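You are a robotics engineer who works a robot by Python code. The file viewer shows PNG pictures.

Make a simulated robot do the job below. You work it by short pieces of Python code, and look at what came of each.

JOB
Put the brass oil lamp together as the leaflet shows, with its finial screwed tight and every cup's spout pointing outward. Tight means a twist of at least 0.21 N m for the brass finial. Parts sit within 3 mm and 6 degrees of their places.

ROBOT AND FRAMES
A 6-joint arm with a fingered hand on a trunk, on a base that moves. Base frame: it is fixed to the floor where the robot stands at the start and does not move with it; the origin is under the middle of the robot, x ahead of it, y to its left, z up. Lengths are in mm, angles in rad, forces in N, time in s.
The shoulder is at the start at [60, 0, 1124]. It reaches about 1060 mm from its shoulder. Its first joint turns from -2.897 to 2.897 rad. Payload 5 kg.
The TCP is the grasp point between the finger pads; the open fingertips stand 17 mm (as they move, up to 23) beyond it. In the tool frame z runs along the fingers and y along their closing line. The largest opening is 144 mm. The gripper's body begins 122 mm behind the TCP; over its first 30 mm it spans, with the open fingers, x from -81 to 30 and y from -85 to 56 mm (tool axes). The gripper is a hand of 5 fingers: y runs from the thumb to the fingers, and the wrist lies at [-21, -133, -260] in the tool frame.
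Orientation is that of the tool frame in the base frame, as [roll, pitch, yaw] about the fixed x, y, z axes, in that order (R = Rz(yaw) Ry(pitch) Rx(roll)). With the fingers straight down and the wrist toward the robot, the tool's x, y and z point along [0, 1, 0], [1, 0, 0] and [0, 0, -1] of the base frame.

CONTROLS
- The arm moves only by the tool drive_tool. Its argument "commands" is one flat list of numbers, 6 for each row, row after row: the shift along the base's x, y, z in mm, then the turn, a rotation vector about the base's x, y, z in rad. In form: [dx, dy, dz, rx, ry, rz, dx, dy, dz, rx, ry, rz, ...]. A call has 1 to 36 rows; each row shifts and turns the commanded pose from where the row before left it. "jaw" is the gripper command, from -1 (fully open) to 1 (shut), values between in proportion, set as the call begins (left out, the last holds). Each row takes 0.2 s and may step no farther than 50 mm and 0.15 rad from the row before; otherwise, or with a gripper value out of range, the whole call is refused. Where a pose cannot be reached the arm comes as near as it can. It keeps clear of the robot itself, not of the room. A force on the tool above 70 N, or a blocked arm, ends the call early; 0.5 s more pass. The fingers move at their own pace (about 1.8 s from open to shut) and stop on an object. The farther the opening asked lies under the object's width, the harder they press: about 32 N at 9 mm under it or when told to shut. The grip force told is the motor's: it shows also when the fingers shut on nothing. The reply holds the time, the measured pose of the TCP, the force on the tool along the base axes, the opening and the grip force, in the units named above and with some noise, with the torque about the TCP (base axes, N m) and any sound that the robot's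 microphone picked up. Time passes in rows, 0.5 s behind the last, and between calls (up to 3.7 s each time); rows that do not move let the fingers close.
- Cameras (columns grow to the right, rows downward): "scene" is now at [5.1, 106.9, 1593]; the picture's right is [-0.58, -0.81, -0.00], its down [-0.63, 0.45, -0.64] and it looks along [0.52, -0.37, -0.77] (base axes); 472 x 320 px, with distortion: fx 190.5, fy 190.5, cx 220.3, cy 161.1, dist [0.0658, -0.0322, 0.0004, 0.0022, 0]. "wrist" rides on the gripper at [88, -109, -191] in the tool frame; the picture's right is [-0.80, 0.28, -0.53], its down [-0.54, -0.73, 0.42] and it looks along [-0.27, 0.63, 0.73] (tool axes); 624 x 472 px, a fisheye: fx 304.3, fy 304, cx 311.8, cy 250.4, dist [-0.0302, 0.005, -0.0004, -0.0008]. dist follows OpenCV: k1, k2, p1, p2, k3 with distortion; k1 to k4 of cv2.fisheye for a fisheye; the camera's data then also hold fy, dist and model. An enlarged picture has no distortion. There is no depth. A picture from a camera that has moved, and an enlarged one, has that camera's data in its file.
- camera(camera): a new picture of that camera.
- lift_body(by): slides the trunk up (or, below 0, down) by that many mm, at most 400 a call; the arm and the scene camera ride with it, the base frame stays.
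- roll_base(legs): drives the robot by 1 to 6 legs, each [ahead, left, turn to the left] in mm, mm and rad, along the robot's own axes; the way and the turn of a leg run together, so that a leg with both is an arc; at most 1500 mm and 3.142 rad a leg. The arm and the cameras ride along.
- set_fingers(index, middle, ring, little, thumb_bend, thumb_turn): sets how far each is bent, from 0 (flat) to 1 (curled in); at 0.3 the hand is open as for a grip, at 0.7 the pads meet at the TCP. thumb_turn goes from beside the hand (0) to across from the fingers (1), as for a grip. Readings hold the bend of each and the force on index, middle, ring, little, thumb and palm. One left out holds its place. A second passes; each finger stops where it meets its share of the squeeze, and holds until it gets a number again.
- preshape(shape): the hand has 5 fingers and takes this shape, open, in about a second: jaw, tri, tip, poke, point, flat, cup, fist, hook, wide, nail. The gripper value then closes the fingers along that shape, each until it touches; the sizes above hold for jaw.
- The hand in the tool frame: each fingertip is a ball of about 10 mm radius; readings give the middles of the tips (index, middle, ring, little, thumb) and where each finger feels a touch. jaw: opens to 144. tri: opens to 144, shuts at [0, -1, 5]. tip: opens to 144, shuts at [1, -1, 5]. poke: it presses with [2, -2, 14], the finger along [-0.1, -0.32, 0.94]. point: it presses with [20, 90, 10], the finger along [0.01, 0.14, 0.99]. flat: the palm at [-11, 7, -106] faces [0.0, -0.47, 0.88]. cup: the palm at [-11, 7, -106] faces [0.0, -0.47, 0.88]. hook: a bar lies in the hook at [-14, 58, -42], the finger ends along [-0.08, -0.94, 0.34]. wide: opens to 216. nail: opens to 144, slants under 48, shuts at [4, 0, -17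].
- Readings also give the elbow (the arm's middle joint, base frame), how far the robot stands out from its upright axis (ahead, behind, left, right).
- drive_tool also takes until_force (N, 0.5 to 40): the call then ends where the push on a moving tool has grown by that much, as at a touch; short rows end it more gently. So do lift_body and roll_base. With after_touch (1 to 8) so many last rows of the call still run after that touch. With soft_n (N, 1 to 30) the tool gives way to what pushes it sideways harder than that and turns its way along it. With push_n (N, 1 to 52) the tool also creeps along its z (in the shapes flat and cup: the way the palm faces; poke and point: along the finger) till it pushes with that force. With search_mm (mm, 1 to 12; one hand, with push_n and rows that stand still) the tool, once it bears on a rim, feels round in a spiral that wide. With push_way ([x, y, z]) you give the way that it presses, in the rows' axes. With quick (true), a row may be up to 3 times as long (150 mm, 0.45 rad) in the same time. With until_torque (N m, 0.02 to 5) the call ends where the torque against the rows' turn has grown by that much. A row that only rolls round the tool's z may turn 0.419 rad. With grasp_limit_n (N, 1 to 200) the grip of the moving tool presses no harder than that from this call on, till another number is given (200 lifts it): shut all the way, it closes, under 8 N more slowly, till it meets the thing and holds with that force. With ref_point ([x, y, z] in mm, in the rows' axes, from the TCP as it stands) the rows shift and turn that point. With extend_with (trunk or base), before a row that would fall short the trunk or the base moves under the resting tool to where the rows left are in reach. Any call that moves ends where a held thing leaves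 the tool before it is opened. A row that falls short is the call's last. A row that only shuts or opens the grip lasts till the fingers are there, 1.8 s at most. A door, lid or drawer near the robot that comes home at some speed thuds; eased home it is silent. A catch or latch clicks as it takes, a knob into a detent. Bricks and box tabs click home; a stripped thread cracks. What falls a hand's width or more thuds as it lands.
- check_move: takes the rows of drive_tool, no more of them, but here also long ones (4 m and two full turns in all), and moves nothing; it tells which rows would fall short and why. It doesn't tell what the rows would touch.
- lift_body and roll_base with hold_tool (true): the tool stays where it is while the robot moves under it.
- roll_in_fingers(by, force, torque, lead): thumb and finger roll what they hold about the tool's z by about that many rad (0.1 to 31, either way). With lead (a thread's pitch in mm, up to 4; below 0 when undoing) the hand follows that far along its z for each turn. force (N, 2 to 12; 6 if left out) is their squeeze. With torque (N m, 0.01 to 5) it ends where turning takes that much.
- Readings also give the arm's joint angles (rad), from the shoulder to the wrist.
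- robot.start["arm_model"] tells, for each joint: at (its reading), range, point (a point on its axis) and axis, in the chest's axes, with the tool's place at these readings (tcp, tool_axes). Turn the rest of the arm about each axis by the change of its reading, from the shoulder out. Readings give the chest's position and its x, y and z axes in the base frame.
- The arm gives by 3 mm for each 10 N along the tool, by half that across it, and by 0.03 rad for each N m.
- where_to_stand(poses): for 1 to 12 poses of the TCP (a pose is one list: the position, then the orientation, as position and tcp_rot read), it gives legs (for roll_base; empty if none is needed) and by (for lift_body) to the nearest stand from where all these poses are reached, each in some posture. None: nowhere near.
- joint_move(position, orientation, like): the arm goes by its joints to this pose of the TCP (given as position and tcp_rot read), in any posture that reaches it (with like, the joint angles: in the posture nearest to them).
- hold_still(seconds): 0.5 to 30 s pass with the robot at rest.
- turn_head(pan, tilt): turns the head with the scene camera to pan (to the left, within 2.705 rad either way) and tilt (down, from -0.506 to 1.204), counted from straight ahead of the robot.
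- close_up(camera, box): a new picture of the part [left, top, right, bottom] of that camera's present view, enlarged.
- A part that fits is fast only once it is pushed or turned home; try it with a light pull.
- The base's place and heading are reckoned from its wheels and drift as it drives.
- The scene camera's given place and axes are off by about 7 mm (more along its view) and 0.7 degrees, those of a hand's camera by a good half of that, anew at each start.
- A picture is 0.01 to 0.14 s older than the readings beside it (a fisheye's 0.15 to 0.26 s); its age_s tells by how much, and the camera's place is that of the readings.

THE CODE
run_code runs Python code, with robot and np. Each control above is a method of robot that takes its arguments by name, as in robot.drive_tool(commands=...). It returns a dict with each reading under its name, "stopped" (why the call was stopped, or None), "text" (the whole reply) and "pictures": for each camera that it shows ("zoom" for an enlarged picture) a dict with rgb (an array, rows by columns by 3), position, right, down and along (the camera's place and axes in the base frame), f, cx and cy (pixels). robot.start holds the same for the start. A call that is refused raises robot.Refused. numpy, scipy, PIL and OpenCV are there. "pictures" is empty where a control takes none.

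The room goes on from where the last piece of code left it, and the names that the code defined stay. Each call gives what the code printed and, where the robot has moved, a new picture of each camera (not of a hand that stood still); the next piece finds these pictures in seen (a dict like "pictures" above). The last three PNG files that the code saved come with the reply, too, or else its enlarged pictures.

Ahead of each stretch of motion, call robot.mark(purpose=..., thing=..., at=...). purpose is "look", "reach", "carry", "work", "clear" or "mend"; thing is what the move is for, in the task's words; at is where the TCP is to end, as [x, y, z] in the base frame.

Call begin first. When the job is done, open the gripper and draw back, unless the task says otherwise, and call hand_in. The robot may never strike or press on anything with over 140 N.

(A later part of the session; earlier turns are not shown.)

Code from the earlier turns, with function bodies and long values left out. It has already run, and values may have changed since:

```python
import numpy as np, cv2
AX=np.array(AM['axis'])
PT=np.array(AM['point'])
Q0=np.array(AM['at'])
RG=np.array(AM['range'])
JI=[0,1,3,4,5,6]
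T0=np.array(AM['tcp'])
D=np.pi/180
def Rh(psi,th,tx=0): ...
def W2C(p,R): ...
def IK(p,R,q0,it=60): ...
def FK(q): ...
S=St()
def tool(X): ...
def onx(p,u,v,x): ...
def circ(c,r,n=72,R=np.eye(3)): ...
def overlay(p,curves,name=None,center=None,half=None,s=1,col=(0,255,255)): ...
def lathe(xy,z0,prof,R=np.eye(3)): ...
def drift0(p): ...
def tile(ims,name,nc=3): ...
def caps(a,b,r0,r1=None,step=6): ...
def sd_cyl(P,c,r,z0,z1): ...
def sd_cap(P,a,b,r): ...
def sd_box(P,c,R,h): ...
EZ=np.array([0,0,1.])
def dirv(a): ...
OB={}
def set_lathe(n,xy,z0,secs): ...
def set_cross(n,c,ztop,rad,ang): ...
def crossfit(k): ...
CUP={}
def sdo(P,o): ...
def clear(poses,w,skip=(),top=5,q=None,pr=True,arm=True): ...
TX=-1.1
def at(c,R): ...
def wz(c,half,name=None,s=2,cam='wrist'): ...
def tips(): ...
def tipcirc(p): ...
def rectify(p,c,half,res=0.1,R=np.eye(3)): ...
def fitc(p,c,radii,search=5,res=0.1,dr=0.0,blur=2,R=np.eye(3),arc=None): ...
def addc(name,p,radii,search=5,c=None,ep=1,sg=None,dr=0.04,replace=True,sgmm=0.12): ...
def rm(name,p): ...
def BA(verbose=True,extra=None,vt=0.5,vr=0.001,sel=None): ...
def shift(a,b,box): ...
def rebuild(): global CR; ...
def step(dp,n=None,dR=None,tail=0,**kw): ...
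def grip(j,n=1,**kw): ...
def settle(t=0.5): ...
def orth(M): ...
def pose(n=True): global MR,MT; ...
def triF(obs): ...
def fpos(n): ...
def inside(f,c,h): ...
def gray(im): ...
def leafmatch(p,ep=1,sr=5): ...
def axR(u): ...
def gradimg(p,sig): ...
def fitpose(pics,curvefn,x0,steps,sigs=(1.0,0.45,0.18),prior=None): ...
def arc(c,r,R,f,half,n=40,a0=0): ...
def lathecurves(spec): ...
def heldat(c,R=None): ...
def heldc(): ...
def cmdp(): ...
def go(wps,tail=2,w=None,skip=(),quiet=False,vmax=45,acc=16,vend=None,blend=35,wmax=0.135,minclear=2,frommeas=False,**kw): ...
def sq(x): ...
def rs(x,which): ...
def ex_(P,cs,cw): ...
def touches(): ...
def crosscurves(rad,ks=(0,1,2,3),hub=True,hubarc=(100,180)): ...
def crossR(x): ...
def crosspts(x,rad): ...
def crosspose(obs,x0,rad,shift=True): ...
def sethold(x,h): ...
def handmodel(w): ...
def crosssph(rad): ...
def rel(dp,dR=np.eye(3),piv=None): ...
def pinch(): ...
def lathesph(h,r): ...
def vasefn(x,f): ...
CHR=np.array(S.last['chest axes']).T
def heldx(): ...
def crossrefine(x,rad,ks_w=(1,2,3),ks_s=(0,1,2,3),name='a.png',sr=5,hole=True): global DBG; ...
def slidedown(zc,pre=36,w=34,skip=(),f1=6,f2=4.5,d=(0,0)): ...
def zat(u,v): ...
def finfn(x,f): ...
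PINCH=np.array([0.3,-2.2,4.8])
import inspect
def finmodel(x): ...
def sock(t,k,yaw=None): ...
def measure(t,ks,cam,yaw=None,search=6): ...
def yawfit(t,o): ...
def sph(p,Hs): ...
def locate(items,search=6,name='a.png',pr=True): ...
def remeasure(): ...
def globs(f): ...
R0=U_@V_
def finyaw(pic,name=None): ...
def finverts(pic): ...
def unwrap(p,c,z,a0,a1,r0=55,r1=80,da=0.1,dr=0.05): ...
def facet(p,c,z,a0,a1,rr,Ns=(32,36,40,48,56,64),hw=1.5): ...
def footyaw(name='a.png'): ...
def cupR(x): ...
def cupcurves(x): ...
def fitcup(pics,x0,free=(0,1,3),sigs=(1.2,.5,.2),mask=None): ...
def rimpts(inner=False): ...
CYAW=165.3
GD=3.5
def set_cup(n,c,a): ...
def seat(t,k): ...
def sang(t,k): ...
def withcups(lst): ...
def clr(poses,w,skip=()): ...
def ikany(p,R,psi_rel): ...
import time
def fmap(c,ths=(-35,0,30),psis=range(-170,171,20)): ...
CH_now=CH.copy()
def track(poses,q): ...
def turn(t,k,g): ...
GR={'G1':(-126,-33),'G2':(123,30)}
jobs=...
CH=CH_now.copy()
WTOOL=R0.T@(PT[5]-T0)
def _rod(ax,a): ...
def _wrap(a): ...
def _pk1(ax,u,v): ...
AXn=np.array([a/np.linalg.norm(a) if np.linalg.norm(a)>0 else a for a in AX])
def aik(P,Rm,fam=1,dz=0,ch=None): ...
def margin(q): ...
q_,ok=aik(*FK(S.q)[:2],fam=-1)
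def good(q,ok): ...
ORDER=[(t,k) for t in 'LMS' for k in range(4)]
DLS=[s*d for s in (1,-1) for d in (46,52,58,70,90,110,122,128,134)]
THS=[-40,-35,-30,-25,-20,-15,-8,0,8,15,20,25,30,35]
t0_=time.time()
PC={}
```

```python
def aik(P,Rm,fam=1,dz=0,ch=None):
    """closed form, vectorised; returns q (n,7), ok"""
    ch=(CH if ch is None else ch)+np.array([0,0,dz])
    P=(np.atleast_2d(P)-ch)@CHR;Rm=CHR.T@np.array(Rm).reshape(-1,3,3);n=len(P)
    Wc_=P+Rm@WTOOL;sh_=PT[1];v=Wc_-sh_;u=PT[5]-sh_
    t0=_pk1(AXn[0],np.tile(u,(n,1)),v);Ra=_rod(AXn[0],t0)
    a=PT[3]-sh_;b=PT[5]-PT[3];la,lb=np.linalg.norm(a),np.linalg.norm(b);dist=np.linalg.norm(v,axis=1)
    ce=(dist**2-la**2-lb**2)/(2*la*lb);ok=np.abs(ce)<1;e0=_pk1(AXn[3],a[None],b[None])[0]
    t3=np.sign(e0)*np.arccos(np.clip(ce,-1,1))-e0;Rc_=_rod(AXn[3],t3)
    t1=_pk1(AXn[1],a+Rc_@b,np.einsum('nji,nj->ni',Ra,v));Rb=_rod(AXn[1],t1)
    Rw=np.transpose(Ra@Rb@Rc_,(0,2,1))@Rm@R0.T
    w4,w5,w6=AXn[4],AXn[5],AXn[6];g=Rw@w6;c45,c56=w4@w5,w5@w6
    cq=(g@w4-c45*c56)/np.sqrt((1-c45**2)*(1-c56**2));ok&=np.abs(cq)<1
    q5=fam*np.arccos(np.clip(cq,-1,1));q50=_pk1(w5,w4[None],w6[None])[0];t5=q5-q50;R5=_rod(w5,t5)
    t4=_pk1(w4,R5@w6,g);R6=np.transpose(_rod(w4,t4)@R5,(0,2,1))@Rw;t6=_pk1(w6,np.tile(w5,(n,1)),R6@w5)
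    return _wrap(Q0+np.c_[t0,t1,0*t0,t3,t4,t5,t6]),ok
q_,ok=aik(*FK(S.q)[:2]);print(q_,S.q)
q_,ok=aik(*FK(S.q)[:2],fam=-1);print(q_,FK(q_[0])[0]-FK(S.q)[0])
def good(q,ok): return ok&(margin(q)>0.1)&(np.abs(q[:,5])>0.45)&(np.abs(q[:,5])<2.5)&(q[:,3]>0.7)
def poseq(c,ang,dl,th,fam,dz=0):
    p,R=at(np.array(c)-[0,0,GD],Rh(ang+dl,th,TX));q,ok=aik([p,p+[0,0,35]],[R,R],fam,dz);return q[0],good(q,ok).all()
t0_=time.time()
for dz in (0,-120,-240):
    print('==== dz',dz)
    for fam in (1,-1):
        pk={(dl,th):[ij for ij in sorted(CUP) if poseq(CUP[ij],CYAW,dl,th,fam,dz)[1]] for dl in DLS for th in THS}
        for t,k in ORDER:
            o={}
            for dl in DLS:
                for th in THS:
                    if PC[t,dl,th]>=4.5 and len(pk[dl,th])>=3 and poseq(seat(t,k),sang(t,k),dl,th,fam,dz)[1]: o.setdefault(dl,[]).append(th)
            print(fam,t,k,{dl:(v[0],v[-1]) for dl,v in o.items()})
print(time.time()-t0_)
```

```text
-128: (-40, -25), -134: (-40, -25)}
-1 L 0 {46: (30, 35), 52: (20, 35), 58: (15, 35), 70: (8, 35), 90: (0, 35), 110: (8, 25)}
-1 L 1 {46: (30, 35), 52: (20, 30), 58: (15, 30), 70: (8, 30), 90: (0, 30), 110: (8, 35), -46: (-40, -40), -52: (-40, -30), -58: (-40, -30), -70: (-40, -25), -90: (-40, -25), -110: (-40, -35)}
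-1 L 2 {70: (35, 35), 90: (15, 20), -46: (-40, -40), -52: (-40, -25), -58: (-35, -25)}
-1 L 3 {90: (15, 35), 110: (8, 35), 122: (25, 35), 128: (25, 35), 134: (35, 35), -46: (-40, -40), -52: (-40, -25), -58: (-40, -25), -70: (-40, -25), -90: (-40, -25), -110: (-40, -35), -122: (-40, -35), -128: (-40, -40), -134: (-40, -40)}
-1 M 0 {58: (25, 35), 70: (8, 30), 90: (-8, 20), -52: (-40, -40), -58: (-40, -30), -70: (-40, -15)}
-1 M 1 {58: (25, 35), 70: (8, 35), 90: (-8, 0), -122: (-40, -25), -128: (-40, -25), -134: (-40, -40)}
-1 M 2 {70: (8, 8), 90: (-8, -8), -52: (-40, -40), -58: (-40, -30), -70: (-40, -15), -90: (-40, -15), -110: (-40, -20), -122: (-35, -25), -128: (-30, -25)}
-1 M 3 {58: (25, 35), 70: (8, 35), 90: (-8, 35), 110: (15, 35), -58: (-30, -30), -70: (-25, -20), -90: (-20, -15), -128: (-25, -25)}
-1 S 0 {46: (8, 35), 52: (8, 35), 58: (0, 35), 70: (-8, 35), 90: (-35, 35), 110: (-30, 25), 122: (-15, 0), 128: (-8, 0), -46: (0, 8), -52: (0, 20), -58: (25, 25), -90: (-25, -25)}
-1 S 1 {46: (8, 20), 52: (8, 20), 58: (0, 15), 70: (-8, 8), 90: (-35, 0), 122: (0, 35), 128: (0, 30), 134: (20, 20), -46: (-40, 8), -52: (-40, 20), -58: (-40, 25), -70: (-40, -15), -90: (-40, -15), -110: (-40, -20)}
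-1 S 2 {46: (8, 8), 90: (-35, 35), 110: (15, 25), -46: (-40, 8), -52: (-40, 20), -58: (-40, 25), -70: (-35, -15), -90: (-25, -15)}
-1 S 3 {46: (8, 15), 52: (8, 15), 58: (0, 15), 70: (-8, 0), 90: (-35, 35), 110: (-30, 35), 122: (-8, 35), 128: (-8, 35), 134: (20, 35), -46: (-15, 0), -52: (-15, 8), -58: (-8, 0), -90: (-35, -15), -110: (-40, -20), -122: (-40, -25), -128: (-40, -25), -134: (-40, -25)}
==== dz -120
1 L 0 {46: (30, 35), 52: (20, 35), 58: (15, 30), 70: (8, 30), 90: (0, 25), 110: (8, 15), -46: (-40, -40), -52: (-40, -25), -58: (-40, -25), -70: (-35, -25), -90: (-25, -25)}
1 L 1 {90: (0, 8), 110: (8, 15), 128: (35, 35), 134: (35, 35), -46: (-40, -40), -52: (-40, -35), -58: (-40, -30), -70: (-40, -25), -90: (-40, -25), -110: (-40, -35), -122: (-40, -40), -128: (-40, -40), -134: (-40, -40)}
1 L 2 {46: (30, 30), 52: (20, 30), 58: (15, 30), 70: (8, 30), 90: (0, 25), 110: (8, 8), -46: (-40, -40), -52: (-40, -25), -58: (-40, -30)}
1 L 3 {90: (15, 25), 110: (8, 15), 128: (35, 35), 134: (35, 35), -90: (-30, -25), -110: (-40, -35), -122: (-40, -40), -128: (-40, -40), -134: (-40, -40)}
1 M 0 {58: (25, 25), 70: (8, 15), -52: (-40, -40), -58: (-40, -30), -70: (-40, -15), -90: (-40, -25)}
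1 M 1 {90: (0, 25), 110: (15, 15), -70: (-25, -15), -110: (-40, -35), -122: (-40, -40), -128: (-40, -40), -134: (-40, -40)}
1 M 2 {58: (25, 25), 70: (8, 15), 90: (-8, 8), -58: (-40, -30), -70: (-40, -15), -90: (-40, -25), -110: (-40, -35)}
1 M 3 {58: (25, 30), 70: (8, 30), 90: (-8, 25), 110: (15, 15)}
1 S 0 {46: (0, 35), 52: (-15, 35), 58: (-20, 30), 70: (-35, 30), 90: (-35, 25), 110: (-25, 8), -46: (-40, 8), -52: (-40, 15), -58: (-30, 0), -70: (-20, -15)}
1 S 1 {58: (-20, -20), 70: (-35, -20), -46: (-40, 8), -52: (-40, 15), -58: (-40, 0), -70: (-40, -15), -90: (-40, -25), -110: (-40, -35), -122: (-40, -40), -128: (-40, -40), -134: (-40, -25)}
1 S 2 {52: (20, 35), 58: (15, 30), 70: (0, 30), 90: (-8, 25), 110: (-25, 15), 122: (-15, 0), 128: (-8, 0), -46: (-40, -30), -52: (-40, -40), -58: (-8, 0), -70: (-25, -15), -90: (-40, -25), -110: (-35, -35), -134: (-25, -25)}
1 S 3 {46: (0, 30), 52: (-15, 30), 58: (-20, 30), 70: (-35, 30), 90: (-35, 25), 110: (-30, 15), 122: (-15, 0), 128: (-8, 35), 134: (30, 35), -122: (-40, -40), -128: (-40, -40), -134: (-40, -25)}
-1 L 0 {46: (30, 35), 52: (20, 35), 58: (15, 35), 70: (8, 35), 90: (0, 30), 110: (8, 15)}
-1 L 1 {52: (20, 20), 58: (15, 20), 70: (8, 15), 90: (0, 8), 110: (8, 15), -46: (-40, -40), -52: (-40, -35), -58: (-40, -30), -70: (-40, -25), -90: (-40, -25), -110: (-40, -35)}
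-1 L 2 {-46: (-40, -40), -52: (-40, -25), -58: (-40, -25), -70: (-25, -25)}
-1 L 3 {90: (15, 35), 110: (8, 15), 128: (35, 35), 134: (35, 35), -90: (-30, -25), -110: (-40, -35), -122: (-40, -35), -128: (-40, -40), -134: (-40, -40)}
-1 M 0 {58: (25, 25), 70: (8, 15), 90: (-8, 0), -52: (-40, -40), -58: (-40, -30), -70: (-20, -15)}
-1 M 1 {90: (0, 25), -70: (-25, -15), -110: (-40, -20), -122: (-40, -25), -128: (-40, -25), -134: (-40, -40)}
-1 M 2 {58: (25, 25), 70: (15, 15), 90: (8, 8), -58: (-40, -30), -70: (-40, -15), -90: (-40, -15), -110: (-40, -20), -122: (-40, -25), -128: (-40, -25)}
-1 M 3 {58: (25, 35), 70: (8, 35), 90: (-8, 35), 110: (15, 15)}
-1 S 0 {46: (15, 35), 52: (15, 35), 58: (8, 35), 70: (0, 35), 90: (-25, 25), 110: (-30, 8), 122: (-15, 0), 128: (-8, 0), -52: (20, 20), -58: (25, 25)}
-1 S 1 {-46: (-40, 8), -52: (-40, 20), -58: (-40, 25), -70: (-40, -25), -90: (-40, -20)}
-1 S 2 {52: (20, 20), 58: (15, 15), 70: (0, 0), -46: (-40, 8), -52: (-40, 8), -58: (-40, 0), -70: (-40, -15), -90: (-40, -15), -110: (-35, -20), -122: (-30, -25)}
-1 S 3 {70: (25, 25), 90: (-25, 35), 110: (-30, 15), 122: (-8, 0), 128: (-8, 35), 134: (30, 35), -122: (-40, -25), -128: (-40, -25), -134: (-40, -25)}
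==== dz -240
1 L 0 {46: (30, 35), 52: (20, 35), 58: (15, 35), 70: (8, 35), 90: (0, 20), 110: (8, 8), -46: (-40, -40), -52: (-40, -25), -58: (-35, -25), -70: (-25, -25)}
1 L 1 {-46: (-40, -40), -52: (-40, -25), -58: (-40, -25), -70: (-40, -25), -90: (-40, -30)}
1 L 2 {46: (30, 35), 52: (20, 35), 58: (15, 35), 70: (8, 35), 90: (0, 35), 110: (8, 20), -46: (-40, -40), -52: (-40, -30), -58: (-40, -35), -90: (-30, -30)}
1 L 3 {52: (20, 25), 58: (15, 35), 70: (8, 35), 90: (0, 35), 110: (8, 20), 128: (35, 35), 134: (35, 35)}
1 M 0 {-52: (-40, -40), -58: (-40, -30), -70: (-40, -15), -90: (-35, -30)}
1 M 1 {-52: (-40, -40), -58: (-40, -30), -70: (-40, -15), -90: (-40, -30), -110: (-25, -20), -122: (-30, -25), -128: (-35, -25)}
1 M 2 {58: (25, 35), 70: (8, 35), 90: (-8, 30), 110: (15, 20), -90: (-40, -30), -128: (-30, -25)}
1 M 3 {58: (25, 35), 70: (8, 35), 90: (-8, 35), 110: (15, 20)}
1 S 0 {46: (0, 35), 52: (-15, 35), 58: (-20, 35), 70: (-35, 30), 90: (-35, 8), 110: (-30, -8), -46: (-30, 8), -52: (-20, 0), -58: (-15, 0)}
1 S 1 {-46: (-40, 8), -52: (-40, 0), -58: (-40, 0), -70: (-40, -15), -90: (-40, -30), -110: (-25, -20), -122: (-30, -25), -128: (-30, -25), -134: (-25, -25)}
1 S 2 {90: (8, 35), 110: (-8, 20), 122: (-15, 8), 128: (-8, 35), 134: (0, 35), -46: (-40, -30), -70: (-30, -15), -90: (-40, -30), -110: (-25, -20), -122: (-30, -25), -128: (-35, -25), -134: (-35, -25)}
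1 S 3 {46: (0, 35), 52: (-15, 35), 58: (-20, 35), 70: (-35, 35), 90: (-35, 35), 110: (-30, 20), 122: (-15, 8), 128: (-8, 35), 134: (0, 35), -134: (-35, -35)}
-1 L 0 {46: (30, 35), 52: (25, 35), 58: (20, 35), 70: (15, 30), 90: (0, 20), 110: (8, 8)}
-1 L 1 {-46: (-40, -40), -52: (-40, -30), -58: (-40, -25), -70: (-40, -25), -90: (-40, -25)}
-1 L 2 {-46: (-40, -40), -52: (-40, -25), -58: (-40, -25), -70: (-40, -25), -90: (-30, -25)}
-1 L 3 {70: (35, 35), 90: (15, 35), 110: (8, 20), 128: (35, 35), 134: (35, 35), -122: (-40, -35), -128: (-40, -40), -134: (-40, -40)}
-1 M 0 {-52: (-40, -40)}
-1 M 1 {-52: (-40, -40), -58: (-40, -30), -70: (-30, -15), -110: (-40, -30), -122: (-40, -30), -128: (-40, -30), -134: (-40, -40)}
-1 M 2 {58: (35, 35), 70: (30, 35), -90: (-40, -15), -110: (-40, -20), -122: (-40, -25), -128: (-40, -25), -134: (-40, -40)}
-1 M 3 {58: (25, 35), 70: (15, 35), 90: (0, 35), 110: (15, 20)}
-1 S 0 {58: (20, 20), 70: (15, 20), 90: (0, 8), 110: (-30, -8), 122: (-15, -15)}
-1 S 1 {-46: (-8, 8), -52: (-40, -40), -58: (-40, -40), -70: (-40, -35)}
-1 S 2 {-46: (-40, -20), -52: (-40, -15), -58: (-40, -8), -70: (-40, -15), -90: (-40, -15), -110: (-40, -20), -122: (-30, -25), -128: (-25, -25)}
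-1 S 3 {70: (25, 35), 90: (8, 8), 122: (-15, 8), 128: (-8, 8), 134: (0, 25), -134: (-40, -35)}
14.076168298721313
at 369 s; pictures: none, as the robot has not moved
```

```python
def Rhv(psis,th):
    Rb=Rh(0,th,TX);return _rod(EZ,np.asarray(psis)*D)@Rb
def carrypath(c0,c1,psi0,turn_,th,hmid,n=24):
    s=np.linspace(0,1,n);P=c0+(c1-c0)*s[:,None];P[:,2]+=hmid*4*s*(1-s)
    Rm=Rhv(psi0+turn_*s,th);return P-Rm@PINCH,Rm
def pathok(P,Rm,fam,dz,q5min=0.33):
    q,ok=aik(P,Rm,fam,dz)
    if not ok.all() or margin(q).min()<0.08 or np.abs(q[:,5]).min()<q5min or np.abs(q[:,5]).max()>2.55 or np.abs(np.diff(q,axis=0)).max()>1.2: return None
    return q
def options(t,k,ij,dz,dls=DLS,ths=THS,minc=4.5):
    out=[];d0=(sang(t,k)-CYAW)%360
    for fam in (1,-1):
        for dl in dls:
            for th in ths:
                if PC[t,dl,th]<minc: continue
                qa,oa=poseq(CUP[ij],CYAW,dl,th,fam,dz)
                if not oa: continue
                qb,ob=poseq(seat(t,k),sang(t,k),dl,th,fam,dz)
                if not ob: continue
                for tn in (d0,d0-360):
                    if abs(tn)>290: continue
                    for hm in (60,180):
                        q=pathok(*carrypath(CUP[ij]+[0,0,40],seat(t,k)+[0,0,30],CYAW+dl,tn,th,hm),fam,dz)
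                        if q is not None: out.append(dict(fam=fam,dl=dl,th=th,tn=tn,hm=hm,qa=qa,qb=qb,trav=np.abs(np.diff(q,axis=0)).sum(0).max(),pc=PC[t,dl,th],ij=ij));break
    return out
t0_=time.time();OPT={}
for dz in (0,-120,-240):
    print('==== dz',dz)
    for t,k in ORDER:
        o={}
        for ij in ((0,0),(0,3),(2,3),(2,1),(1,2)):
            OPT[dz,t,k,ij]=options(t,k,ij,dz,dls=(52,58,90,122,128,-52,-58,-90,-122,-128))
            for e in OPT[dz,t,k,ij]: o.setdefault((e['fam'],e['dl'],int(e['tn'])),[]).append(e['th'])
        print(t,k,' '.join('%s%d@%d[%d,%d]'%('AF'[f<0],dl,tn,min(v),max(v)) for (f,dl,tn),v in o.items()))
print(time.time()-t0_)
```

```text
==== dz 0
L 0 A58@172[15,15] A90@172[0,8] A-52@172[-30,-25] A-58@172[-30,-25] A-90@172[-25,-25] A122@172[20,20] F122@172[20,20] F52@172[35,35] F58@172[35,35] F90@172[25,35]
L 1 A90@-97[0,8] A-52@262[-40,-30] A-58@262[-40,-30] A-90@262[-40,-25] A-122@262[-40,-35] A-128@262[-40,-40] F122@262[20,20] F52@262[30,30] F58@262[30,30] F90@262[25,30]
L 2 A58@-7[15,20] A90@-7[0,20] A-52@-7[-40,-25] A-58@-7[-35,-25] F-52@-7[-40,-25] F-58@-7[-35,-25] A52@-7[20,20] F90@-7[15,20]
L 3 A-52@82[-40,-25] A-58@82[-40,-25] A-90@82[-40,-25] F-52@82[-40,-25] F-58@82[-40,-25] F-90@82[-40,-25] A122@82[20,35] A128@82[25,35] A-122@82[-40,-35] A-128@82[-40,-40] F122@82[20,35] F128@82[25,35] F-122@82[-40,-35] F-128@82[-40,-40] A90@82[15,15] F90@82[35,35]
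M 0 A-58@215[-35,-30] A-90@215[-30,-20] F58@215[35,35]
M 1 A90@-54[-8,20]
M 2 A90@35[-8,-8] A-52@35[-40,-40] A-58@35[-40,-30] A-90@35[-40,-20] F90@35[-8,-8] F-52@35[-40,-40] F-58@35[-40,-30] F-90@35[-40,-15] A-122@35[-35,-35] F-122@35[-35,-25] F-128@35[-30,-25]
M 3 A90@125[-8,15] A-90@125[-20,-20] F-90@125[-20,-15] F-128@125[-25,-25] A58@125[25,25] F90@125[35,35]
S 0 A52@167[-15,25] A58@167[-20,25] A90@167[-30,15] A-52@167[-25,8] A-58@167[-25,0] A122@167[20,20] F122@167[20,20] F90@167[35,35]
S 1 A90@-102[-20,0] A-52@257[-40,8] A-58@257[-35,-25] A-90@257[-30,-20] F-52@-102[0,20] F-58@-102[25,25] A122@-102[0,0] A128@-102[0,0]
S 2 A52@-12[-15,25] A58@-12[-20,25] A90@-12[-35,20] A122@-12[-15,0] A-52@-12[-40,-35] A-58@-12[-40,-35] F-52@-12[-40,20] F-58@-12[-40,25] F-90@-12[-25,-15] A128@-12[-8,0] F90@-12[35,35]
S 3 A52@77[-15,15] A58@77[-20,15] A90@77[-35,20] A122@77[-8,35] A-52@77[-15,8] A-90@77[-35,-20] F52@77[0,15] F58@77[-8,15] F90@77[-35,-8] F-52@77[-15,8] F-58@77[-8,0] F-90@77[-35,-15] A128@77[-8,35] A-58@77[-8,0] A-122@77[-40,-30] A-128@77[-40,-30] F122@77[20,35] F128@77[20,35] F-122@77[-40,-25] F-128@77[-40,-25]
==== dz -120
L 0 A52@172[20,35] A58@172[15,30] A90@172[0,25]
L 1 A90@-97[0,8]
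L 2 A52@-7[20,30] A58@-7[15,35] A90@-7[0,25] A-52@-7[-40,-25] A-58@-7[-40,-30] F-52@-7[-40,-25] F-58@-7[-40,-25]
L 3 A-90@82[-30,-25] F-90@82[-30,-25] A90@82[15,25] A122@82[30,35] A128@82[30,35] A-122@82[-40,-35] A-128@82[-40,-40] F122@82[30,35] F128@82[30,35] F-122@82[-40,-35] F-128@82[-40,-40]
M 0 A58@215[25,25]
M 1 A90@-54[0,25]
M 2 A58@35[25,25] A90@35[-8,8] A-58@35[-40,-30] A-90@35[-40,-20] F58@35[25,25] F90@35[8,8] F-58@35[-40,-30] F-90@35[-40,-15] F-122@35[-40,-25] F-128@35[-40,-25]
M 3 A58@125[25,35] A90@125[-8,25]
S 0 A52@167[-15,35] A58@167[-20,35] A90@167[-35,25] A-52@167[0,20] A-58@167[0,0]
S 1 A-52@257[-15,20] A-58@257[-15,0] F-52@-102[-8,20] F-58@-102[25,25]
S 2 A52@-12[20,35] A58@-12[15,35] A90@-12[-8,25] A122@-12[-15,30] A-52@-12[-40,-40] F-52@-12[-40,8] F-58@-12[-40,0] F-90@-12[-40,-15] A128@-12[-8,30] F-122@-12[-30,-25]
S 3 A52@77[-15,30] A58@77[-20,30] A90@77[-35,25] A122@77[-15,35] A128@77[-8,35] A-122@77[-40,-40] A-128@77[-40,-40] F90@77[-30,-25] F122@77[30,35] F128@77[30,35] F-122@77[-40,-25] F-128@77[-40,-25]
==== dz -240
L 0 A52@172[20,35] A58@172[15,35] A90@172[0,20]
L 1 
L 2 A52@-7[20,35] A58@-7[15,35] A90@-7[0,35] A-52@-7[-40,-30] A-58@-7[-40,-35] F-52@-7[-40,-25] F-58@-7[-40,-25] F-90@-7[-30,-25]
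L 3 A52@82[20,25] A58@82[15,35] A90@82[0,35] A122@82[35,35] A128@82[25,35] F122@82[35,35] F128@82[25,35] F-122@82[-40,-35] F-128@82[-40,-40]
M 0 
M 1 A-122@-54[-30,-25] A-128@-54[-35,-25] F-52@-54[-40,-40] F-58@-54[-40,-30]
M 2 A58@35[25,35] A90@35[-8,30] A-90@35[-40,-20] A-128@35[-30,-25] F58@35[35,35] F-90@35[-40,-15] F-122@35[-40,-25] F-128@35[-40,-25]
M 3 A58@125[25,35] A90@125[-8,35]
S 0 A52@167[-15,35] A58@167[-20,35] A90@167[-35,8]
S 1 A-122@-102[-30,-25] A-128@-102[-30,-25]
S 2 A90@-12[8,35] A122@-12[-15,35] A128@-12[-8,35] A-122@-12[-30,-25] A-128@-12[-35,-25] F-52@-12[-40,-20] F-58@-12[-40,-15] F-90@-12[-40,-15] F-122@-12[-30,-25] F-128@-12[-25,-25]
S 3 A52@77[-15,35] A58@77[-20,35] A90@77[-35,35] A122@77[-15,35] A128@77[-8,35] F128@77[25,25]
32.693193435668945
at 369 s; pictures: none, as the robot has not moved
```

```python
t0_=time.time()
DL2=[s*d for s in (1,-1) for d in (50,56,62,75,90,105,118,124,130)];TH2=[-35,-30,-25,-20,-12,-5,3,10,17,24,30]
WP=44
# clearance at the sockets
PC={}
for t,low in (('L',''),('M','L'),('S','LM')):
    withcups([(u,k) for u in low+t for k in range(4) if (u,k)!=(t,1)])
    sk=[n for n in OB if n.startswith('cup') or n in('leaflet','wall','mugs','tray','table')]
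    for dl in DL2:
        for th in TH2: PC[t,dl,th]=clr([at(seat(t,1)-[0,0,GD]+[0,0,h],Rh(sang(t,1)+dl,th,TX)) for h in (0,10,20)],WP,sk)[0]
# clearance at the tray, per obstacle
withcups([(u,k) for u in 'LM' for k in range(4)])
KC={}
for ij in CUP:
    for dl in DL2:
        for th in TH2:
            qa,oa=poseq(CUP[ij],CYAW,dl,th,1)
            if not oa: continue
            o=clear([at(CUP[ij]-[0,0,GD]+[0,0,h],Rh(CYAW+dl,th,TX)) for h in (0,8,20,40)],WP,skip=('cup%d%d'%ij,'tray','table'),pr=False,arm=False)
            KC[ij,dl,th]=({(int(n[3]),int(n[4])):d for d,n,_,_ in o if n.startswith('cup') and d<12},min(d for d,n,_,_ in o if not n.startswith('cup')))
withcups([]);print(len(KC),time.time()-t0_)
OP={}
for t,k in ORDER:
    d0=(sang(t,k)-CYAW)%360
    for dl in DL2:
        for th in TH2:
            if PC[t,dl,th]<5: continue
            qb,ob=poseq(seat(t,k),sang(t,k),dl,th,1)
            if not ob: continue
            for ij in CUP:
                if (ij,dl,th) not in KC or KC[ij,dl,th][1]<15: continue
                best=None
                for tn in (d0,d0-360):
                    if abs(tn)>290 or best: continue
                    for hm in (60,180):
                        q=pathok(*carrypath(CUP[ij]+[0,0,40],seat(t,k)+[0,0,30],CYAW+dl,tn,th,hm),1,0)
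                        if q is not None: best=dict(dl=dl,th=th,tn=tn,hm=hm,qa=q[0],qb=q[-1],trav=np.abs(np.diff(q,axis=0)).sum(0).max(),pc=PC[t,dl,th],ij=ij,mq=min(margin(q).min(),.4),q5=np.abs(q[:,5]).min());break
                if best: OP.setdefault((t,k),[]).append(best)
print({k:len(v) for k,v in OP.items()},time.time()-t0_)
```

```text
1602 18.368924140930176
{('L', 0): 59, ('L', 1): 108, ('L', 2): 93, ('L', 3): 118, ('M', 0): 69, ('M', 1): 40, ('M', 2): 114, ('M', 3): 53, ('S', 0): 306, ('S', 1): 150, ('S', 2): 284, ('S', 3): 344} 21.3330979347229
at 369 s; pictures: none, as the robot has not moved
```

```python
def beam(left,todo,q,psi,W=250):
    st=[(0.,frozenset(left),tuple(todo),q,psi,[])]
    for step_ in range(len(todo)):
        nx={}
        for cost,lf,td,qq,ps_,hist in st:
            tier=td[0][0]
            for s_ in td:
                if s_[0]!=tier: continue
                for e in OP[s_]:
                    if e['ij'] not in lf: continue
                    nb=KC[e['ij'],e['dl'],e['th']][0];kc=min([d for n,d in nb.items() if n in lf]+[12])
                    if kc<3: continue
                    pa=(CYAW+e['dl'])
                    ret=np.abs(e['qa']-qq).max()
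                    c_=cost+e['trav']*.7+ret*.7+abs(e['tn'])*D*.5+abs((pa-ps_+180)%360-180)*D*.5+max(0,7-kc)*.45+max(0,11-e['pc'])*.3+(.4-e['mq'])*2+max(0,.7-e['q5'])*2+abs(e['th'])*.01
                    key=(lf-{e['ij']},tuple(x for x in td if x!=s_),s_,np.sign(e['dl']))
                    if key not in nx or nx[key][0]>c_: nx[key]=(c_,key[0],key[1],e['qb'],pa+e['tn'],hist+[(s_,e,kc)])
        st=sorted(nx.values(),key=lambda x:x[0])[:W]
    return st
t0_=time.time();res=beam(list(CUP),ORDER,S.q,64,W=160);print(time.time()-t0_)
for c_,_,_,_,_,hist in res[:2]:
    print(round(c_,1))
    for s_,e,kc in hist: print(s_,e['ij'],'dl',e['dl'],'th',e['th'],'turn %.0f'%e['tn'],'hm',e['hm'],'pick',kc,'place',e['pc'],'marg %.2f q5 %.2f'%(e['mq'],e['q5']),e['qa'][[0,1,3,4,5,6]].round(1),e['qb'][[0,1,3,4,5,6]].round(1))
```

```text
0.26999735832214355
at 369 s; pictures: none, as the robot has not moved
```

```python
for s_ in ORDER:
    o={}
    for e in OP[s_]:
        nb=KC[e['ij'],e['dl'],e['th']][0];need=tuple(sorted((a-e['ij'][0],b-e['ij'][1]) for (a,b),d in nb.items() if d<3))
        o.setdefault((e['dl'],e['th']),[]).append('%d%d%s'%(*e['ij'],'' if not need else '*'*len(need)))
    print(s_,' | '.join('%d/%d:%s'%(*k,','.join(v)) for k,v in o.items())[:900])
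```

```text
('L', 0) 56/17:02,13,22,23 | 62/10:02**,03*,12**,13*,22**,23* | 75/3:01**,02**,03*,12**,13*,22**,23* | 75/10:02**,03*,12**,13*,22**,23* | 90/3:02**,03*,12**,13*,22**,23* | -50/-30:00*,01*,02* | -56/-30:00*,01*,02* | -56/-25:00*,01*,02*,11*,12* | -62/-30:00*,01*,02* | -62/-25:00*,01**,02**,11**,12**,13* | -75/-30:00*,01**,02** | -75/-25:01**,02**,11**,12** | -90/-25:01**,02**,03*
('L', 1) 90/3:02**,03*,12**,13*,22**,23* | 90/10:02**,03*,12**,13*,22**,23* | 105/3:02**,03*,12**,13*,22**,23* | 105/10:12**,22**,23* | -50/-35:00*,01*,02* | -56/-35:00*,01*,02* | -56/-30:00*,01*,02*,11*,12*,21*,22* | -62/-35:00*,01*,02*,11* | -62/-30:00*,01*,02*,11*,12*,21*,22* | -62/-25:00*,01**,02**,11**,12**,13*,21**,22** | -75/-35:00*,01**,02**,11**,12** | -75/-30:00*,01**,02**,11**,12**,21**,22** | -75/-25:01**,02**,11**,12**,21**,22** | -90/-35:00*,01**,02**,03*,11**,12** | -90/-30:00*,01**,02**,03*,11**,12**,21**,22** | -90/-25:01**,02**,03*,11**,12**,13* | -105/-35:01**,02**,03*,12**,13* | -105/-30:01**,02**,03*,12**,13*,22**,23* | -118/-35:01*,02*,03*,12*,13*
('L', 2) 56/17:02,03,13,22,23 | 62/10:02**,03*,12**,13*,22**,23* | 62/17:02*,03*,13*,23* | 75/3:01**,02**,03*,12**,13*,22**,23* | 75/10:02**,03*,12**,13*,22**,23* | 75/17:12**,13*,23* | 90/3:02**,03*,12**,13*,22**,23* | 90/10:02**,03*,12**,13*,22**,23* | 90/17:22**,23* | 105/3:02**,03*,12**,13*,22**,23* | -50/-35:00*,01*,02* | -50/-30:00*,01*,02*,11*,12*,21*,22* | -56/-35:00*,01*,02* | -56/-30:00*,01*,02*,11*,12*,21*,22* | -56/-25:00*,01*,02*,11*,12*,21*,22* | -62/-30:00*,01*,02*,11*,12*,21*,22* | -62/-25:00*,01**,02**,11**,12**,13*,21**,22**
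('L', 3) 90/17:22**,23* | 105/10:12**,22** | 118/24:03 | 118/30:03 | 124/30:12*,22* | 130/30:12,21,22 | -50/-35:00*,01*,02* | -50/-30:00*,01*,02*,11*,12*,21*,22* | -56/-35:00*,01*,02* | -56/-30:00*,01*,02*,11*,12*,21*,22* | -56/-25:00*,01*,02*,11*,12*,21*,22* | -62/-35:00*,01*,02*,11* | -62/-30:00*,01*,02*,11*,12*,21*,22* | -62/-25:00*,01**,02**,11**,12**,13*,21**,22** | -75/-35:00*,01**,02**,11**,12**,21** | -75/-30:00*,01**,02**,11**,12**,21**,22** | -75/-25:01**,02**,11**,12**,21**,22** | -90/-35:00*,01**,02**,03*,11**,12**,22** | -90/-30:00*,01**,02**,03*,11**,12**,21**,22** | -90/-25:01**,02**,03*,11**,12**,13* | -105/-35:01**,02**,03*,12**,13*,22**,23* | -105/-30:01**,02**,03*,12**,13*,22**,23* | -118/-35:01*,02*,03*,12*,13*,22*,23*
('M', 0) 75/3:01**,02**,03*,12**,13*,22**,23* | 75/10:02**,12**,13*,22**,23* | -56/-35:00*,01*,02* | -62/-35:00*,01*,02* | -62/-30:00*,01*,02*,11* | -62/-25:00*,01**,02**,11**,12**,13* | -62/-20:01**,02**,11**,12**,21**,22** | -75/-30:00*,01**,02** | -75/-25:01**,02**,11**,12** | -75/-20:01**,02**,11**,12**,13*,22** | -75/-12:02**,13* | -90/-30:00*,01**,02**,03* | -90/-25:01**,02**,03*,11**,12**,13* | -90/-20:01**,02**,03* | -105/-25:01**,02**,03* | -118/-25:01*,02*,03* | -124/-25:02*
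('M', 1) 62/24:23* | 75/3:01**,02**,03*,12**,13*,22**,23* | 75/10:02**,03*,12**,13*,22**,23* | 75/17:12**,13*,23* | 90/-5:02**,03*,12**,13*,22**,23* | 90/3:02**,03*,12**,13*,22**,23* | 90/10:02**,03*,12**,13*,22**,23* | 90/17:22**,23* | 105/10:12**,22**,23*
('M', 2) 75/3:01**,02**,03*,12**,13*,22**,23* | 90/-5:02**,03*,12**,13*,22**,23* | -56/-35:00*,01*,02* | -62/-35:00*,01*,02*,11* | -62/-30:00*,01*,02*,11*,12*,21*,22* | -62/-25:00*,01**,02**,11**,12**,13*,21**,22** | -62/-20:01**,02**,11**,12**,21**,22** | -75/-35:00*,01**,02**,11**,12**,21** | -75/-30:00*,01**,02**,11**,12**,21**,22** | -75/-25:01**,02**,11**,12**,21**,22** | -75/-20:01**,02**,11**,12**,13*,22** | -75/-12:02**,13* | -90/-35:00*,01**,02**,03*,11**,12**,22** | -90/-30:00*,01**,02**,03*,11**,12**,21**,22** | -90/-25:01**,02**,03*,11**,12**,13* | -90/-20:01**,02**,03* | -105/-35:01**,02**,03*,12**,13*,22**,23* | -105/-30:01**,02**,03*,12**,13*,22**,23* | -105/-25:03* | -118/-35:01*,02*,03*,12*,13*,22*,23*
('M', 3) 62/24:23* | 75/3:01**,02**,03*,12**,13*,22**,23* | 75/10:02**,03*,12**,13*,22**,23* | 75/17:12**,13*,23* | 90/-5:02**,03*,12**,13*,22**,23* | 90/3:02**,03*,12**,13*,22**,23* | 90/10:02**,03*,12**,13*,22**,23* | 118/30:03 | -62/-25:00*,01**,02** | -62/-20:01**,02**,11**,12** | -75/-20:01**,02**,11**,12**,13* | -75/-12:02**,13* | -90/-20:01**,02**,03*
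('S', 0) 50/-5:02,03,11,12,13,21,22,23 | 50/3:02,03,12,13,22,23 | 50/10:02,03,12,13,22,23 | 50/17:02,03,13,22,23 | 50/24:13,23 | 56/-20:01*,02*,11*,12*,13,21*,22* | 56/-12:01,02,03,11,12,13,21,22,23 | 56/-5:02,03,11,12,13,21,22,23 | 56/3:02,03,12,13,22,23 | 56/10:02,03,12,13,22,23 | 56/17:02,03,13,22,23 | 56/24:23* | 62/-25:01*,02*,11*,12*,20*,21*,22* | 62/-20:01*,02*,03,11*,12*,13,21*,22* | 62/-12:02*,03,11*,12*,13,21*,22*,23 | 62/-5:02*,03,11*,12*,13,22*,23 | 62/3:02**,03*,12**,13*,22**,23* | 62/10:02**,03*,12**,13*,22**,23* | 62/17:02*,03*,13*,23* | 62/24:23* | 75/-35:03* | 75/-30:02**,03*,11**,12**,20*,21**,22**,23* | 75/-25:02**,03*,12**,13*,21**,22**,23* | 75/-20:02**,03*,12**,13*,21**,22**,23* | 75/-12:02**,03*,11**,12**,13*,22**,23* | 75/-5:02**,03*,12**,13*,22**,23* | 75/3:01**,02**,03*,12**,13*,22**,23* | 75/10:02**,03*,12**,13*,22**,23* | 75/17:12**,13*,23* | 90/-30:02**,03*,12**,13*,2
('S', 1) 62/-25:01*,02*,11*,12* | 62/-20:01*,02*,03,11*,12*,13,21* | 75/-25:02**,03* | 75/-20:02**,03*,12**,13* | 75/-12:02**,03*,11**,12**,13*,22**,23* | 75/-5:02**,03*,12**,13*,22**,23* | 75/3:01**,02**,03*,12**,13*,22**,23* | 90/-20:02**,03* | 90/-12:02**,03*,12**,13* | 90/-5:02**,03*,12**,13*,22**,23* | 90/3:02**,03*,12**,13*,22**,23* | 118/10:21* | -50/-35:00*,01*,02* | -50/-5:01,02,03,12,13,21,22,23 | -50/3:02,03,12,13,22 | -50/10:03,13,22 | -56/-35:00*,01*,02* | -56/-30:00*,01*,02*,11*,12* | -56/3:03,13,22 | -56/10:13 | -62/-35:00*,01*,02* | -62/-30:00*,01*,02*,11*,12* | -62/-25:00*,01**,02**,11**,12**,13*,21** | -62/-20:01**,02**,11**,12**,21**,22** | -75/-35:00*,01**,02** | -75/-30:00*,01**,02**,11**,12** | -75/-25:01**,02**,11**,12** | -75/-20:01**,02**,11**,12**,13*,22** | -90/-30:00*,01**,02**,03* | -90/-25:01**,02**,03*,11**,12**,13* | -90/-20:01**,02**,03* | -105/-30:01**,02**,03*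 |
('S', 2) 50/-5:02,03,11,12,13,21,22,23 | 50/3:02,03,12,13,22,23 | 50/10:02,03,12,13,22,23 | 50/17:02,03,13,22,23 | 50/24:13,23 | 56/-20:01*,02*,11*,12*,13,21*,22* | 56/-12:01,02,03,11,12,13,21,22,23 | 56/-5:02,03,11,12,13,21,22,23 | 56/3:02,03,12,13,22,23 | 56/10:02,03,12,13,22,23 | 56/17:02,03,13,22,23 | 56/24:23* | 62/-25:01*,02*,11*,12*,20*,21*,22* | 62/-20:01*,02*,03,11*,12*,13,21*,22* | 62/-12:02*,03,11*,12*,13,21*,22*,23 | 62/-5:02*,03,11*,12*,13,22*,23 | 62/3:02**,03*,12**,13*,22**,23* | 62/10:02**,03*,12**,13*,22**,23* | 62/17:02*,03*,13*,23* | 62/24:23* | 75/-25:02**,03*,12**,13*,21**,22**,23* | 75/-20:02**,03*,12**,13*,21**,22**,23* | 75/-12:02**,03*,11**,12**,13*,22**,23* | 75/-5:02**,03*,12**,13*,22**,23* | 75/3:01**,02**,03*,12**,13*,22**,23* | 75/10:02**,03*,12**,13*,22**,23* | 75/17:12**,13*,23* | 90/-35:02**,03*,12**,13*,20*,21**,22**,23* | 90/-30:02**,03*,12**,13*,21**,22**,23* |
('S', 3) 50/-5:02,03,11,12,13,21,22,23 | 50/3:02,03,12,13,22,23 | 50/10:02,03,12,13,22,23 | 50/17:02,03,13,22,23 | 56/-20:01*,02*,11*,12*,13,21*,22* | 56/-12:01,02,03,11,12,13,21,22,23 | 56/-5:02,03,11,12,13,21,22,23 | 56/3:02,03,12,13,22,23 | 56/10:02,03,12,13,22,23 | 62/-25:01*,02*,11*,12*,20*,21*,22* | 62/-20:01*,02*,03,11*,12*,13,21*,22* | 62/-12:02*,03,11*,12*,13,21*,22*,23 | 62/-5:02*,03,11*,12*,13,22*,23 | 62/3:02**,03*,12**,13*,22**,23* | 62/10:02**,03*,12**,13*,22**,23* | 75/-35:02**,03*,11**,12**,20*,21**,22**,23* | 75/-30:02**,03*,11**,12**,20*,21**,22**,23* | 75/-25:02**,03*,12**,13*,21**,22**,23* | 75/-20:02**,03*,12**,13*,21**,22**,23* | 75/-12:02**,03*,11**,12**,13*,22**,23* | 75/-5:02**,03*,12**,13*,22**,23* | 75/3:01**,02**,03*,12**,13*,22**,23* | 90/-35:02**,03*,12**,13*,20*,21**,22**,23* | 90/-30:02**,03*,12**,13*,21**,22**,23* | 90/-25:02**,03*,12**,13*,21**,22**,23*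 | 90/-20:
at 369 s; pictures: none, as the robot has not moved
```

```python
t0_=time.time()
DL2=[s*d for s in (1,-1) for d in (46,51,56,62,75,90,105,118,124,130,135)];TH2=[-40,-35,-30,-25,-20,-12,-5,3,10,17,24,30,35]
PC={}
for t,low in (('L',''),('M','L'),('S','LM')):
    withcups([(u,k) for u in low+t for k in range(4) if (u,k)!=(t,1)])
    sk=[n for n in OB if n.startswith('cup') or n in('leaflet','wall','mugs','tray','table')]
    for dl in DL2:
        for th in TH2: PC[t,dl,th]=clr([at(seat(t,1)-[0,0,GD]+[0,0,h],Rh(sang(t,1)+dl,th,TX)) for h in (0,10,20)],WP,sk)[0]
withcups(ORDER);KC={};FAMS=(1,-1)
for ij in CUP:
    for dl in DL2:
        for th in TH2:
            if not any(poseq(CUP[ij],CYAW,dl,th,f)[1] for f in FAMS): continue
            o=clear([at(CUP[ij]-[0,0,GD]+[0,0,h],Rh(CYAW+dl,th,TX)) for h in (0,8,20,38)],WP,skip=('cup%d%d'%ij,'tray','table'),pr=False,arm=False)
            KC[ij,dl,th]=({(int(n[3]),int(n[4])):d for d,n,_,_ in o if n.startswith('cup') and d<12},min(d for d,n,_,_ in o if not n.startswith(('cup','p_'))),{(n[2],int(n[3])):d for d,n,_,_ in o if n.startswith('p_') and d<20})
withcups([]);print(len(KC),time.time()-t0_)
OP={}
for t,k in ORDER:
  d0=(sang(t,k)-CYAW)%360
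  for fam in FAMS:
    for dl in DL2:
        for th in TH2:
            if PC[t,dl,th]<4.5: continue
            qb,ob=poseq(seat(t,k),sang(t,k),dl,th,fam)
            if not ob: continue
            for ij in CUP:
                if (ij,dl,th) not in KC or KC[ij,dl,th][1]<6: continue
                best=None
                for tn in (d0,d0-360):
                    if abs(tn)>290 or best: continue
                    for hm in (60,180):
                        q=pathok(*carrypath(CUP[ij]+[0,0,40],seat(t,k)+[0,0,30],CYAW+dl,tn,th,hm),fam,0)
                        if q is not None: best=dict(fam=fam,dl=dl,th=th,tn=tn,hm=hm,qa=q[0],qb=q[-1],trav=np.abs(np.diff(q,axis=0)).sum(0).max(),pc=PC[t,dl,th],ij=ij,mq=min(margin(q).min(),.4),q5=np.abs(q[:,5]).min());break
                if best: OP.setdefault((t,k),[]).append(best)
print({k:len(v) for k,v in OP.items()},time.time()-t0_)
for ij in ((1,0),(2,0),(0,0)):
    o={}
    for s_ in ORDER:
        for e in OP[s_]:
            if e['ij']==ij: o.setdefault(('AF'[e['fam']<0],e['dl'],e['th']),[]).append('%s%d'%s_)
    print(ij)
    for k_,v in o.items():
        kc=KC[ij,k_[1],k_[2]];print('  ',k_,','.join(v),kc[1],{a:b for a,b in kc[0].items() if b<4},{a:b for a,b in kc[2].items() if b<6})
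```

```text
2974 37.91361403465271
{('L', 0): 87, ('L', 1): 198, ('L', 2): 202, ('L', 3): 482, ('M', 0): 84, ('M', 1): 62, ('M', 2): 456, ('M', 3): 116, ('S', 0): 483, ('S', 1): 277, ('S', 2): 798, ('S', 3): 1083} 57.8203022480011
(1, 0)
   ('A', -51, -40) L1,L2,L3,S2 14.1 {(1, 1): -0.2} {('L', 3): -7.4}
   ('A', -51, -35) L1,L2,L3,S2 11.3 {(1, 1): 1.1} {('L', 3): -12.5}
   ('A', -56, -40) L1,L3,M2,S2 11.7 {(1, 1): -2.0} {('L', 3): -8.8}
   ('A', -56, -35) L1,L2,L3,M2,S2 8.3 {(1, 1): -0.8} {('L', 3): -11.5}
   ('A', -62, -40) L1,L3,M2,S2 9.1 {(1, 1): -3.4} {('L', 3): -10.4}
   ('F', -51, -40) L2,L3,S2 14.1 {(1, 1): -0.2} {('L', 3): -7.4}
   ('F', -51, -35) L2,L3,S2 11.3 {(1, 1): 1.1} {('L', 3): -12.5}
   ('F', -56, -35) L2,L3,M2,S2 8.3 {(1, 1): -0.8} {('L', 3): -11.5}
   ('F', -56, -40) L3,M2,S2 11.7 {(1, 1): -2.0} {('L', 3): -8.8}
   ('F', -62, -40) L3,M2,S2 9.1 {(1, 1): -3.4} {('L', 3): -10.4}
   ('A', 51, -12) S0,S2,S3 10.3 {} {('M', 3): -8.9, ('L', 3): -8.2, ('S', 0): 0.4, ('S', 3): 3.3}
   ('A', 56, -20) S0,S2,S3 8.6 {(1, 1): 1.8} {('M', 3): -11.5, ('L', 3): -6.8}
   ('A', 56, -12) S0,S2,S3 6.9 {(1, 1): 3.2} {('S', 0): -9.9, ('M', 3): -7.6, ('L', 3): -6.7, ('S', 3): -2.2}
   ('A', -46, -40) S2 11.8 {(1, 1): 2.3, (0, 0): 3.8} {('L', 3): -6.0}
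   ('A', -46, -35) S2 14.3 {(1, 1): 3.7} {('L', 3): -12.0}
   ('A', -46, -30) S2 8.2 {} {('L', 3): -10.4}
   ('F', -46, -40) S2 11.8 {(1, 1): 2.3, (0, 0): 3.8} {('L', 3): -6.0}
   ('F', -46, -35) S2 14.3 {(1, 1): 3.7} {('L', 3): -12.0}
   ('F', -46, -30) S2 8.2 {} {('L', 3): -10.4}
(2, 0)
   ('F', -105, -25) M2,S3 9.6 {(2, 1): -0.7} {('L', 3): -10.0, ('M', 3): 4.5}
   ('F', -105, -20) M2,S2,S3 12.2 {(2, 1): -1.0} {('L', 3): -3.0, ('M', 3): 1.5}
   ('A', 51, -12) S0,S2,S3 15.6 {} {('M', 3): -6.9, ('L', 3): 1.1}
   ('A', 56, -20) S0,S2,S3 29.0 {(2, 1): 1.8} {}
   ('A', 56, -12) S0,S2,S3 16.7 {(2, 1): 3.2} {('M', 3): -8.1, ('L', 3): 3.6}
   ('A', 56, -5) S0,S2,S3 6.3 {} {('M', 3): -12.4, ('L', 3): -5.5, ('S', 0): -4.6}
   ('A', 62, -25) S0,S2,S3 37.1 {(2, 1): -1.8} {}
   ('A', 62, -20) S0,S1,S2,S3 29.5 {(2, 1): -0.9} {('M', 3): 4.5}
   ('A', 62, -12) S0,S2,S3 17.4 {(2, 1): 0.4} {('M', 3): -8.4, ('L', 3): 4.5}
   ('A', 75, -30) S0,S3 42.7 {(2, 1): -6.3} {}
   ('A', 75, -25) S0,S2,S3 34.8 {(2, 1): -6.0} {('M', 3): 5.7}
   ('A', 75, -20) S0,S2,S3 26.5 {(2, 1): -5.7} {('M', 3): -4.1}
   ('A', 90, -30) S0,S2,S3 25.4 {(2, 1): -7.2} {('M', 3): 3.2}
   ('A', 90, -25) S0,S2,S3 18.3 {(2, 1): -7.1} {('M', 3): -6.7, ('S', 0): -1.8}
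   ('A', 90, -35) S2,S3 31.9 {(2, 1): -7.3} {}
   ('A', 105, -40) S2,S3 21.7 {(2, 1): -2.6} {}
   ('A', 105, -35) S2,S3 14.3 {(2, 1): -2.6} {('S', 0): -5.6, ('M', 3): 0.3}
   ('A', -46, -40) S2 8.9 {(2, 1): 2.3, (1, 0): 3.8} {('L', 3): -4.2}
   ('A', -46, -35) S2 8.1 {(2, 1): 3.7} {('L', 3): -8.8}
   ('A', -46, -30) S2 6.9 {} {('L', 3): -11.6}
   ('F', -46, -40) S2 8.9 {(2, 1): 2.3, (1, 0): 3.8} {('L', 3): -4.2}
   ('F', -46, -35) S2 8.1 {(2, 1): 3.7} {('L', 3): -8.8}
   ('F', -46, -30) S2 6.9 {} {('L', 3): -11.6}
   ('A', 75, -35) S3 49.3 {(2, 1): -6.6} {}
(0, 0)
   ('A', -51, -30) L0,L2,L3,S2 46.2 {(0, 1): 2.5} {}
   ('A', -56, -30) L0,L1,L2,L3,S1 45.6 {(0, 1): 0.4} {}
   ('A', -56, -25) L0,L2,L3,S0 37.9 {(0, 1): 1.6} {}
   ('A', -62, -30) L0,L1,L2,L3,M0,M2,S1 44.1 {(0, 1): -1.8} {}
   ('A', -62, -25) L0,L1,L2,L3,M0,M2,M3,S1 36.4 {(0, 1): -1.0} {}
   ('A', -75, -30) L0,L1,L3,M0,M2,S1 38.7 {(0, 1): -4.7} {}
   ('A', -75, -25) L0,L1,L3,M0,M2,S1 30.9 {(0, 1): -4.2} {}
   ('A', -90, -25) L0,L1,L3,M0,M2,S1,S3 25.6 {(0, 1): -4.4} {}
   ('A', -51, -40) L1,L2,L3,S1,S2 47.3 {(0, 1): -0.2} {}
   ('A', -51, -35) L1,L2,L3,S1,S2 52.8 {(0, 1): 1.1} {}
   ('A', -56, -40) L1,L3,M2,S2 57.7 {(0, 1): -2.0} {}
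   ('A', -56, -35) L1,L2,L3,M0,M2,S1,S2 51.4 {(0, 1): -0.8} {}
   ('A', -62, -40) L1,L3,M2,S2 55.7 {(0, 1): -3.4} {}
   ('A', -62, -35) L1,L3,M0,M2,S1 50.2 {(0, 1): -2.6} {}
   ('A', -75, -40) L1,L3,M2 52.5 {(0, 1): -6.0} {}
   ('A', -75, -35) L1,L3,M2,S1 46.5 {(0, 1): -5.3} {}
   ('A', -90, -40) L1,L3,M2 47.4 {(0, 1): -5.2} {}
   ('A', -90, -35) L1,L3,M2,S3 40.1 {(0, 1): -4.9} {}
   ('A', -90, -30) L1,L3,M0,M2,S1,S3 32.9 {(0, 1): -4.5} {}
   ('A', -105, -30) L1,L3,M2,S1,S3 29.8 {(0, 1): -0.5} {}
   ('F', -51, -40) L2,L3,S2 47.3 {(0, 1): -0.2} {}
   ('F', -51, -35) L2,L3,S2 52.8 {(0, 1): 1.1} {}
   ('F', -51, -30) L2,L3,S2 46.2 {(0, 1): 2.5} {}
   ('F', -56, -35) L2,L3,M2,S2 51.4 {(0, 1): -0.8} {}
   ('F', -56, -30) L2,L3,S2 45.6 {(0, 1): 0.4} {}
   ('F', -56, -25) L2,L3,S2 37.9 {(0, 1): 1.6} {}
   ('F', -62, -30) L2,L3,M2,S2 44.1 {(0, 1): -1.8} {}
   ('F', -62, -25) L2,L3,M2,M3,S2 36.4 {(0, 1): -1.0} {}
   ('F', -56, -40) L3,M2,S2 57.7 {(0, 1): -2.0} {}
   ('F', -62, -40) L3,M2,S2 55.7 {(0, 1): -3.4} {}
   ('F', -62, -35) L3,M2,S2 50.2 {(0, 1): -2.6} {}
   ('F', -75, -40) L3,M2 52.5 {(0, 1): -6.0} {}
   ('F', -75, -35) L3,M2,S2 46.5 {(0, 1): -5.3} {}
   ('F', -75, -30) L3,M2,S2 38.7 {(0, 1): -4.7} {}
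   ('F', -75, -25) L3,M2,S2 30.9 {(0, 1): -4.2} {}
   ('F', -90, -40) L3,M2 47.4 {(0, 1): -5.2} {}
   ('F', -90, -35) L3,M2,S3 40.1 {(0, 1): -4.9} {}
   ('F', -90, -30) L3,M2,S3 32.9 {(0, 1): -4.5} {}
   ('F', -90, -25) L3,M2,S2,S3 25.6 {(0, 1): -4.4} {}
   ('F', -105, -30) L3,M2,S3 29.8 {(0, 1): -0.5} {}
   ('A', -62, -20) M0,M2,M3,S0,S1 28.6 {(0, 1): -0.2} {}
   ('A', -75, -20) M0,M2,M3,S0,S1 23.0 {(0, 1): -3.7} {}
   ('A', -90, -20) M0,M3,S1,S3 18.4 {(0, 1): -4.4} {('L', 3): 1.4}
   ('A', -105, -25) M0,S1,S3 24.3 {(0, 1): -0.7} {}
   ('F', -62, -20) M2,S2 28.6 {(0, 1): -0.2} {}
   ('F', -75, -20) M2,M3,S2 23.0 {(0, 1): -3.7} {}
   ('F', -75, -12) M2 10.1 {(0, 1): -2.9} {('L', 3): -4.7}
   ('F', -90, -20) M2,M3,S2,S3 18.4 {(0, 1): -4.4} {('L', 3): 1.4}
   ('F', -105, -25) M2,S3 24.3 {(0, 1): -0.7} {}
   ('F', -105, -20) M2,S2,S3 19.4 {(0, 1): -1.0} {('L', 3): 2.6}
   ('A', -46, -25) S0 38.8 {} {}
   ('A', -46, -20) S0 31.2 {} {}
   ('A', -46, -12) S0,S3 19.3 {} {}
   ('A', -46, -5) S0,S1,S3 9.2 {} {('L', 3): -2.4, ('M', 2): 5.4}
   ('A', -51, -25) S0 38.6 {(0, 1): 3.7} {}
   ('A', -51, -20) S0 31.0 {} {}
   ('A', -51, -12) S0,S3 18.9 {} {('L', 3): 5.9}
   ('A', -51, -5) S0,S3 8.7 {} {('L', 3): -3.0}
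   ('A', -56, -20) S0 30.2 {(0, 1): 2.5} {}
   ('A', -56, -12) S0,S3 18.0 {(0, 1): 3.8} {('L', 3): 4.7}
   ('A', -62, -12) S0,S3 16.1 {(0, 1): 1.0} {('L', 3): 2.6}
   ('A', -46, -40) S1,S2 30.1 {(0, 1): 2.3} {}
   ('F', -46, -5) S1,S2,S3 9.2 {} {('L', 3): -2.4, ('M', 2): 5.4}
   ('A', -46, -35) S2 41.1 {(0, 1): 3.7} {}
   ('A', -46, -30) S2 46.2 {} {}
   ('F', -46, -40) S2 30.1 {(0, 1): 2.3} {}
   ('F', -46, -35) S2 41.1 {(0, 1): 3.7} {}
   ('F', -46, -30) S2 46.2 {} {}
   ('F', -46, -25) S2 38.8 {} {}
   ('F', -46, -20) S2 31.2 {} {}
   ('F', -46, -12) S2,S3 19.3 {} {}
   ('F', -51, -25) S2 38.6 {(0, 1): 3.7} {}
   ('F', -51, -20) S2 31.0 {} {}
   ('F', -51, -12) S2,S3 18.9 {} {('L', 3): 5.9}
   ('F', -51, -5) S2,S3 8.7 {} {('L', 3): -3.0}
   ('F', -56, -20) S2 30.2 {(0, 1): 2.5} {}
   ('F', -56, -12) S2,S3 18.0 {(0, 1): 3.8} {('L', 3): 4.7}
   ('F', -56, -5) S2,S3 7.6 {} {('L', 3): -4.2}
   ('F', -62, -12) S2,S3 16.1 {(0, 1): 1.0} {('L', 3): 2.6}
   ('F', -118, -20) S3 19.6 {} {('L', 3): 3.7}
at 369 s; pictures: none, as the robot has not moved
```

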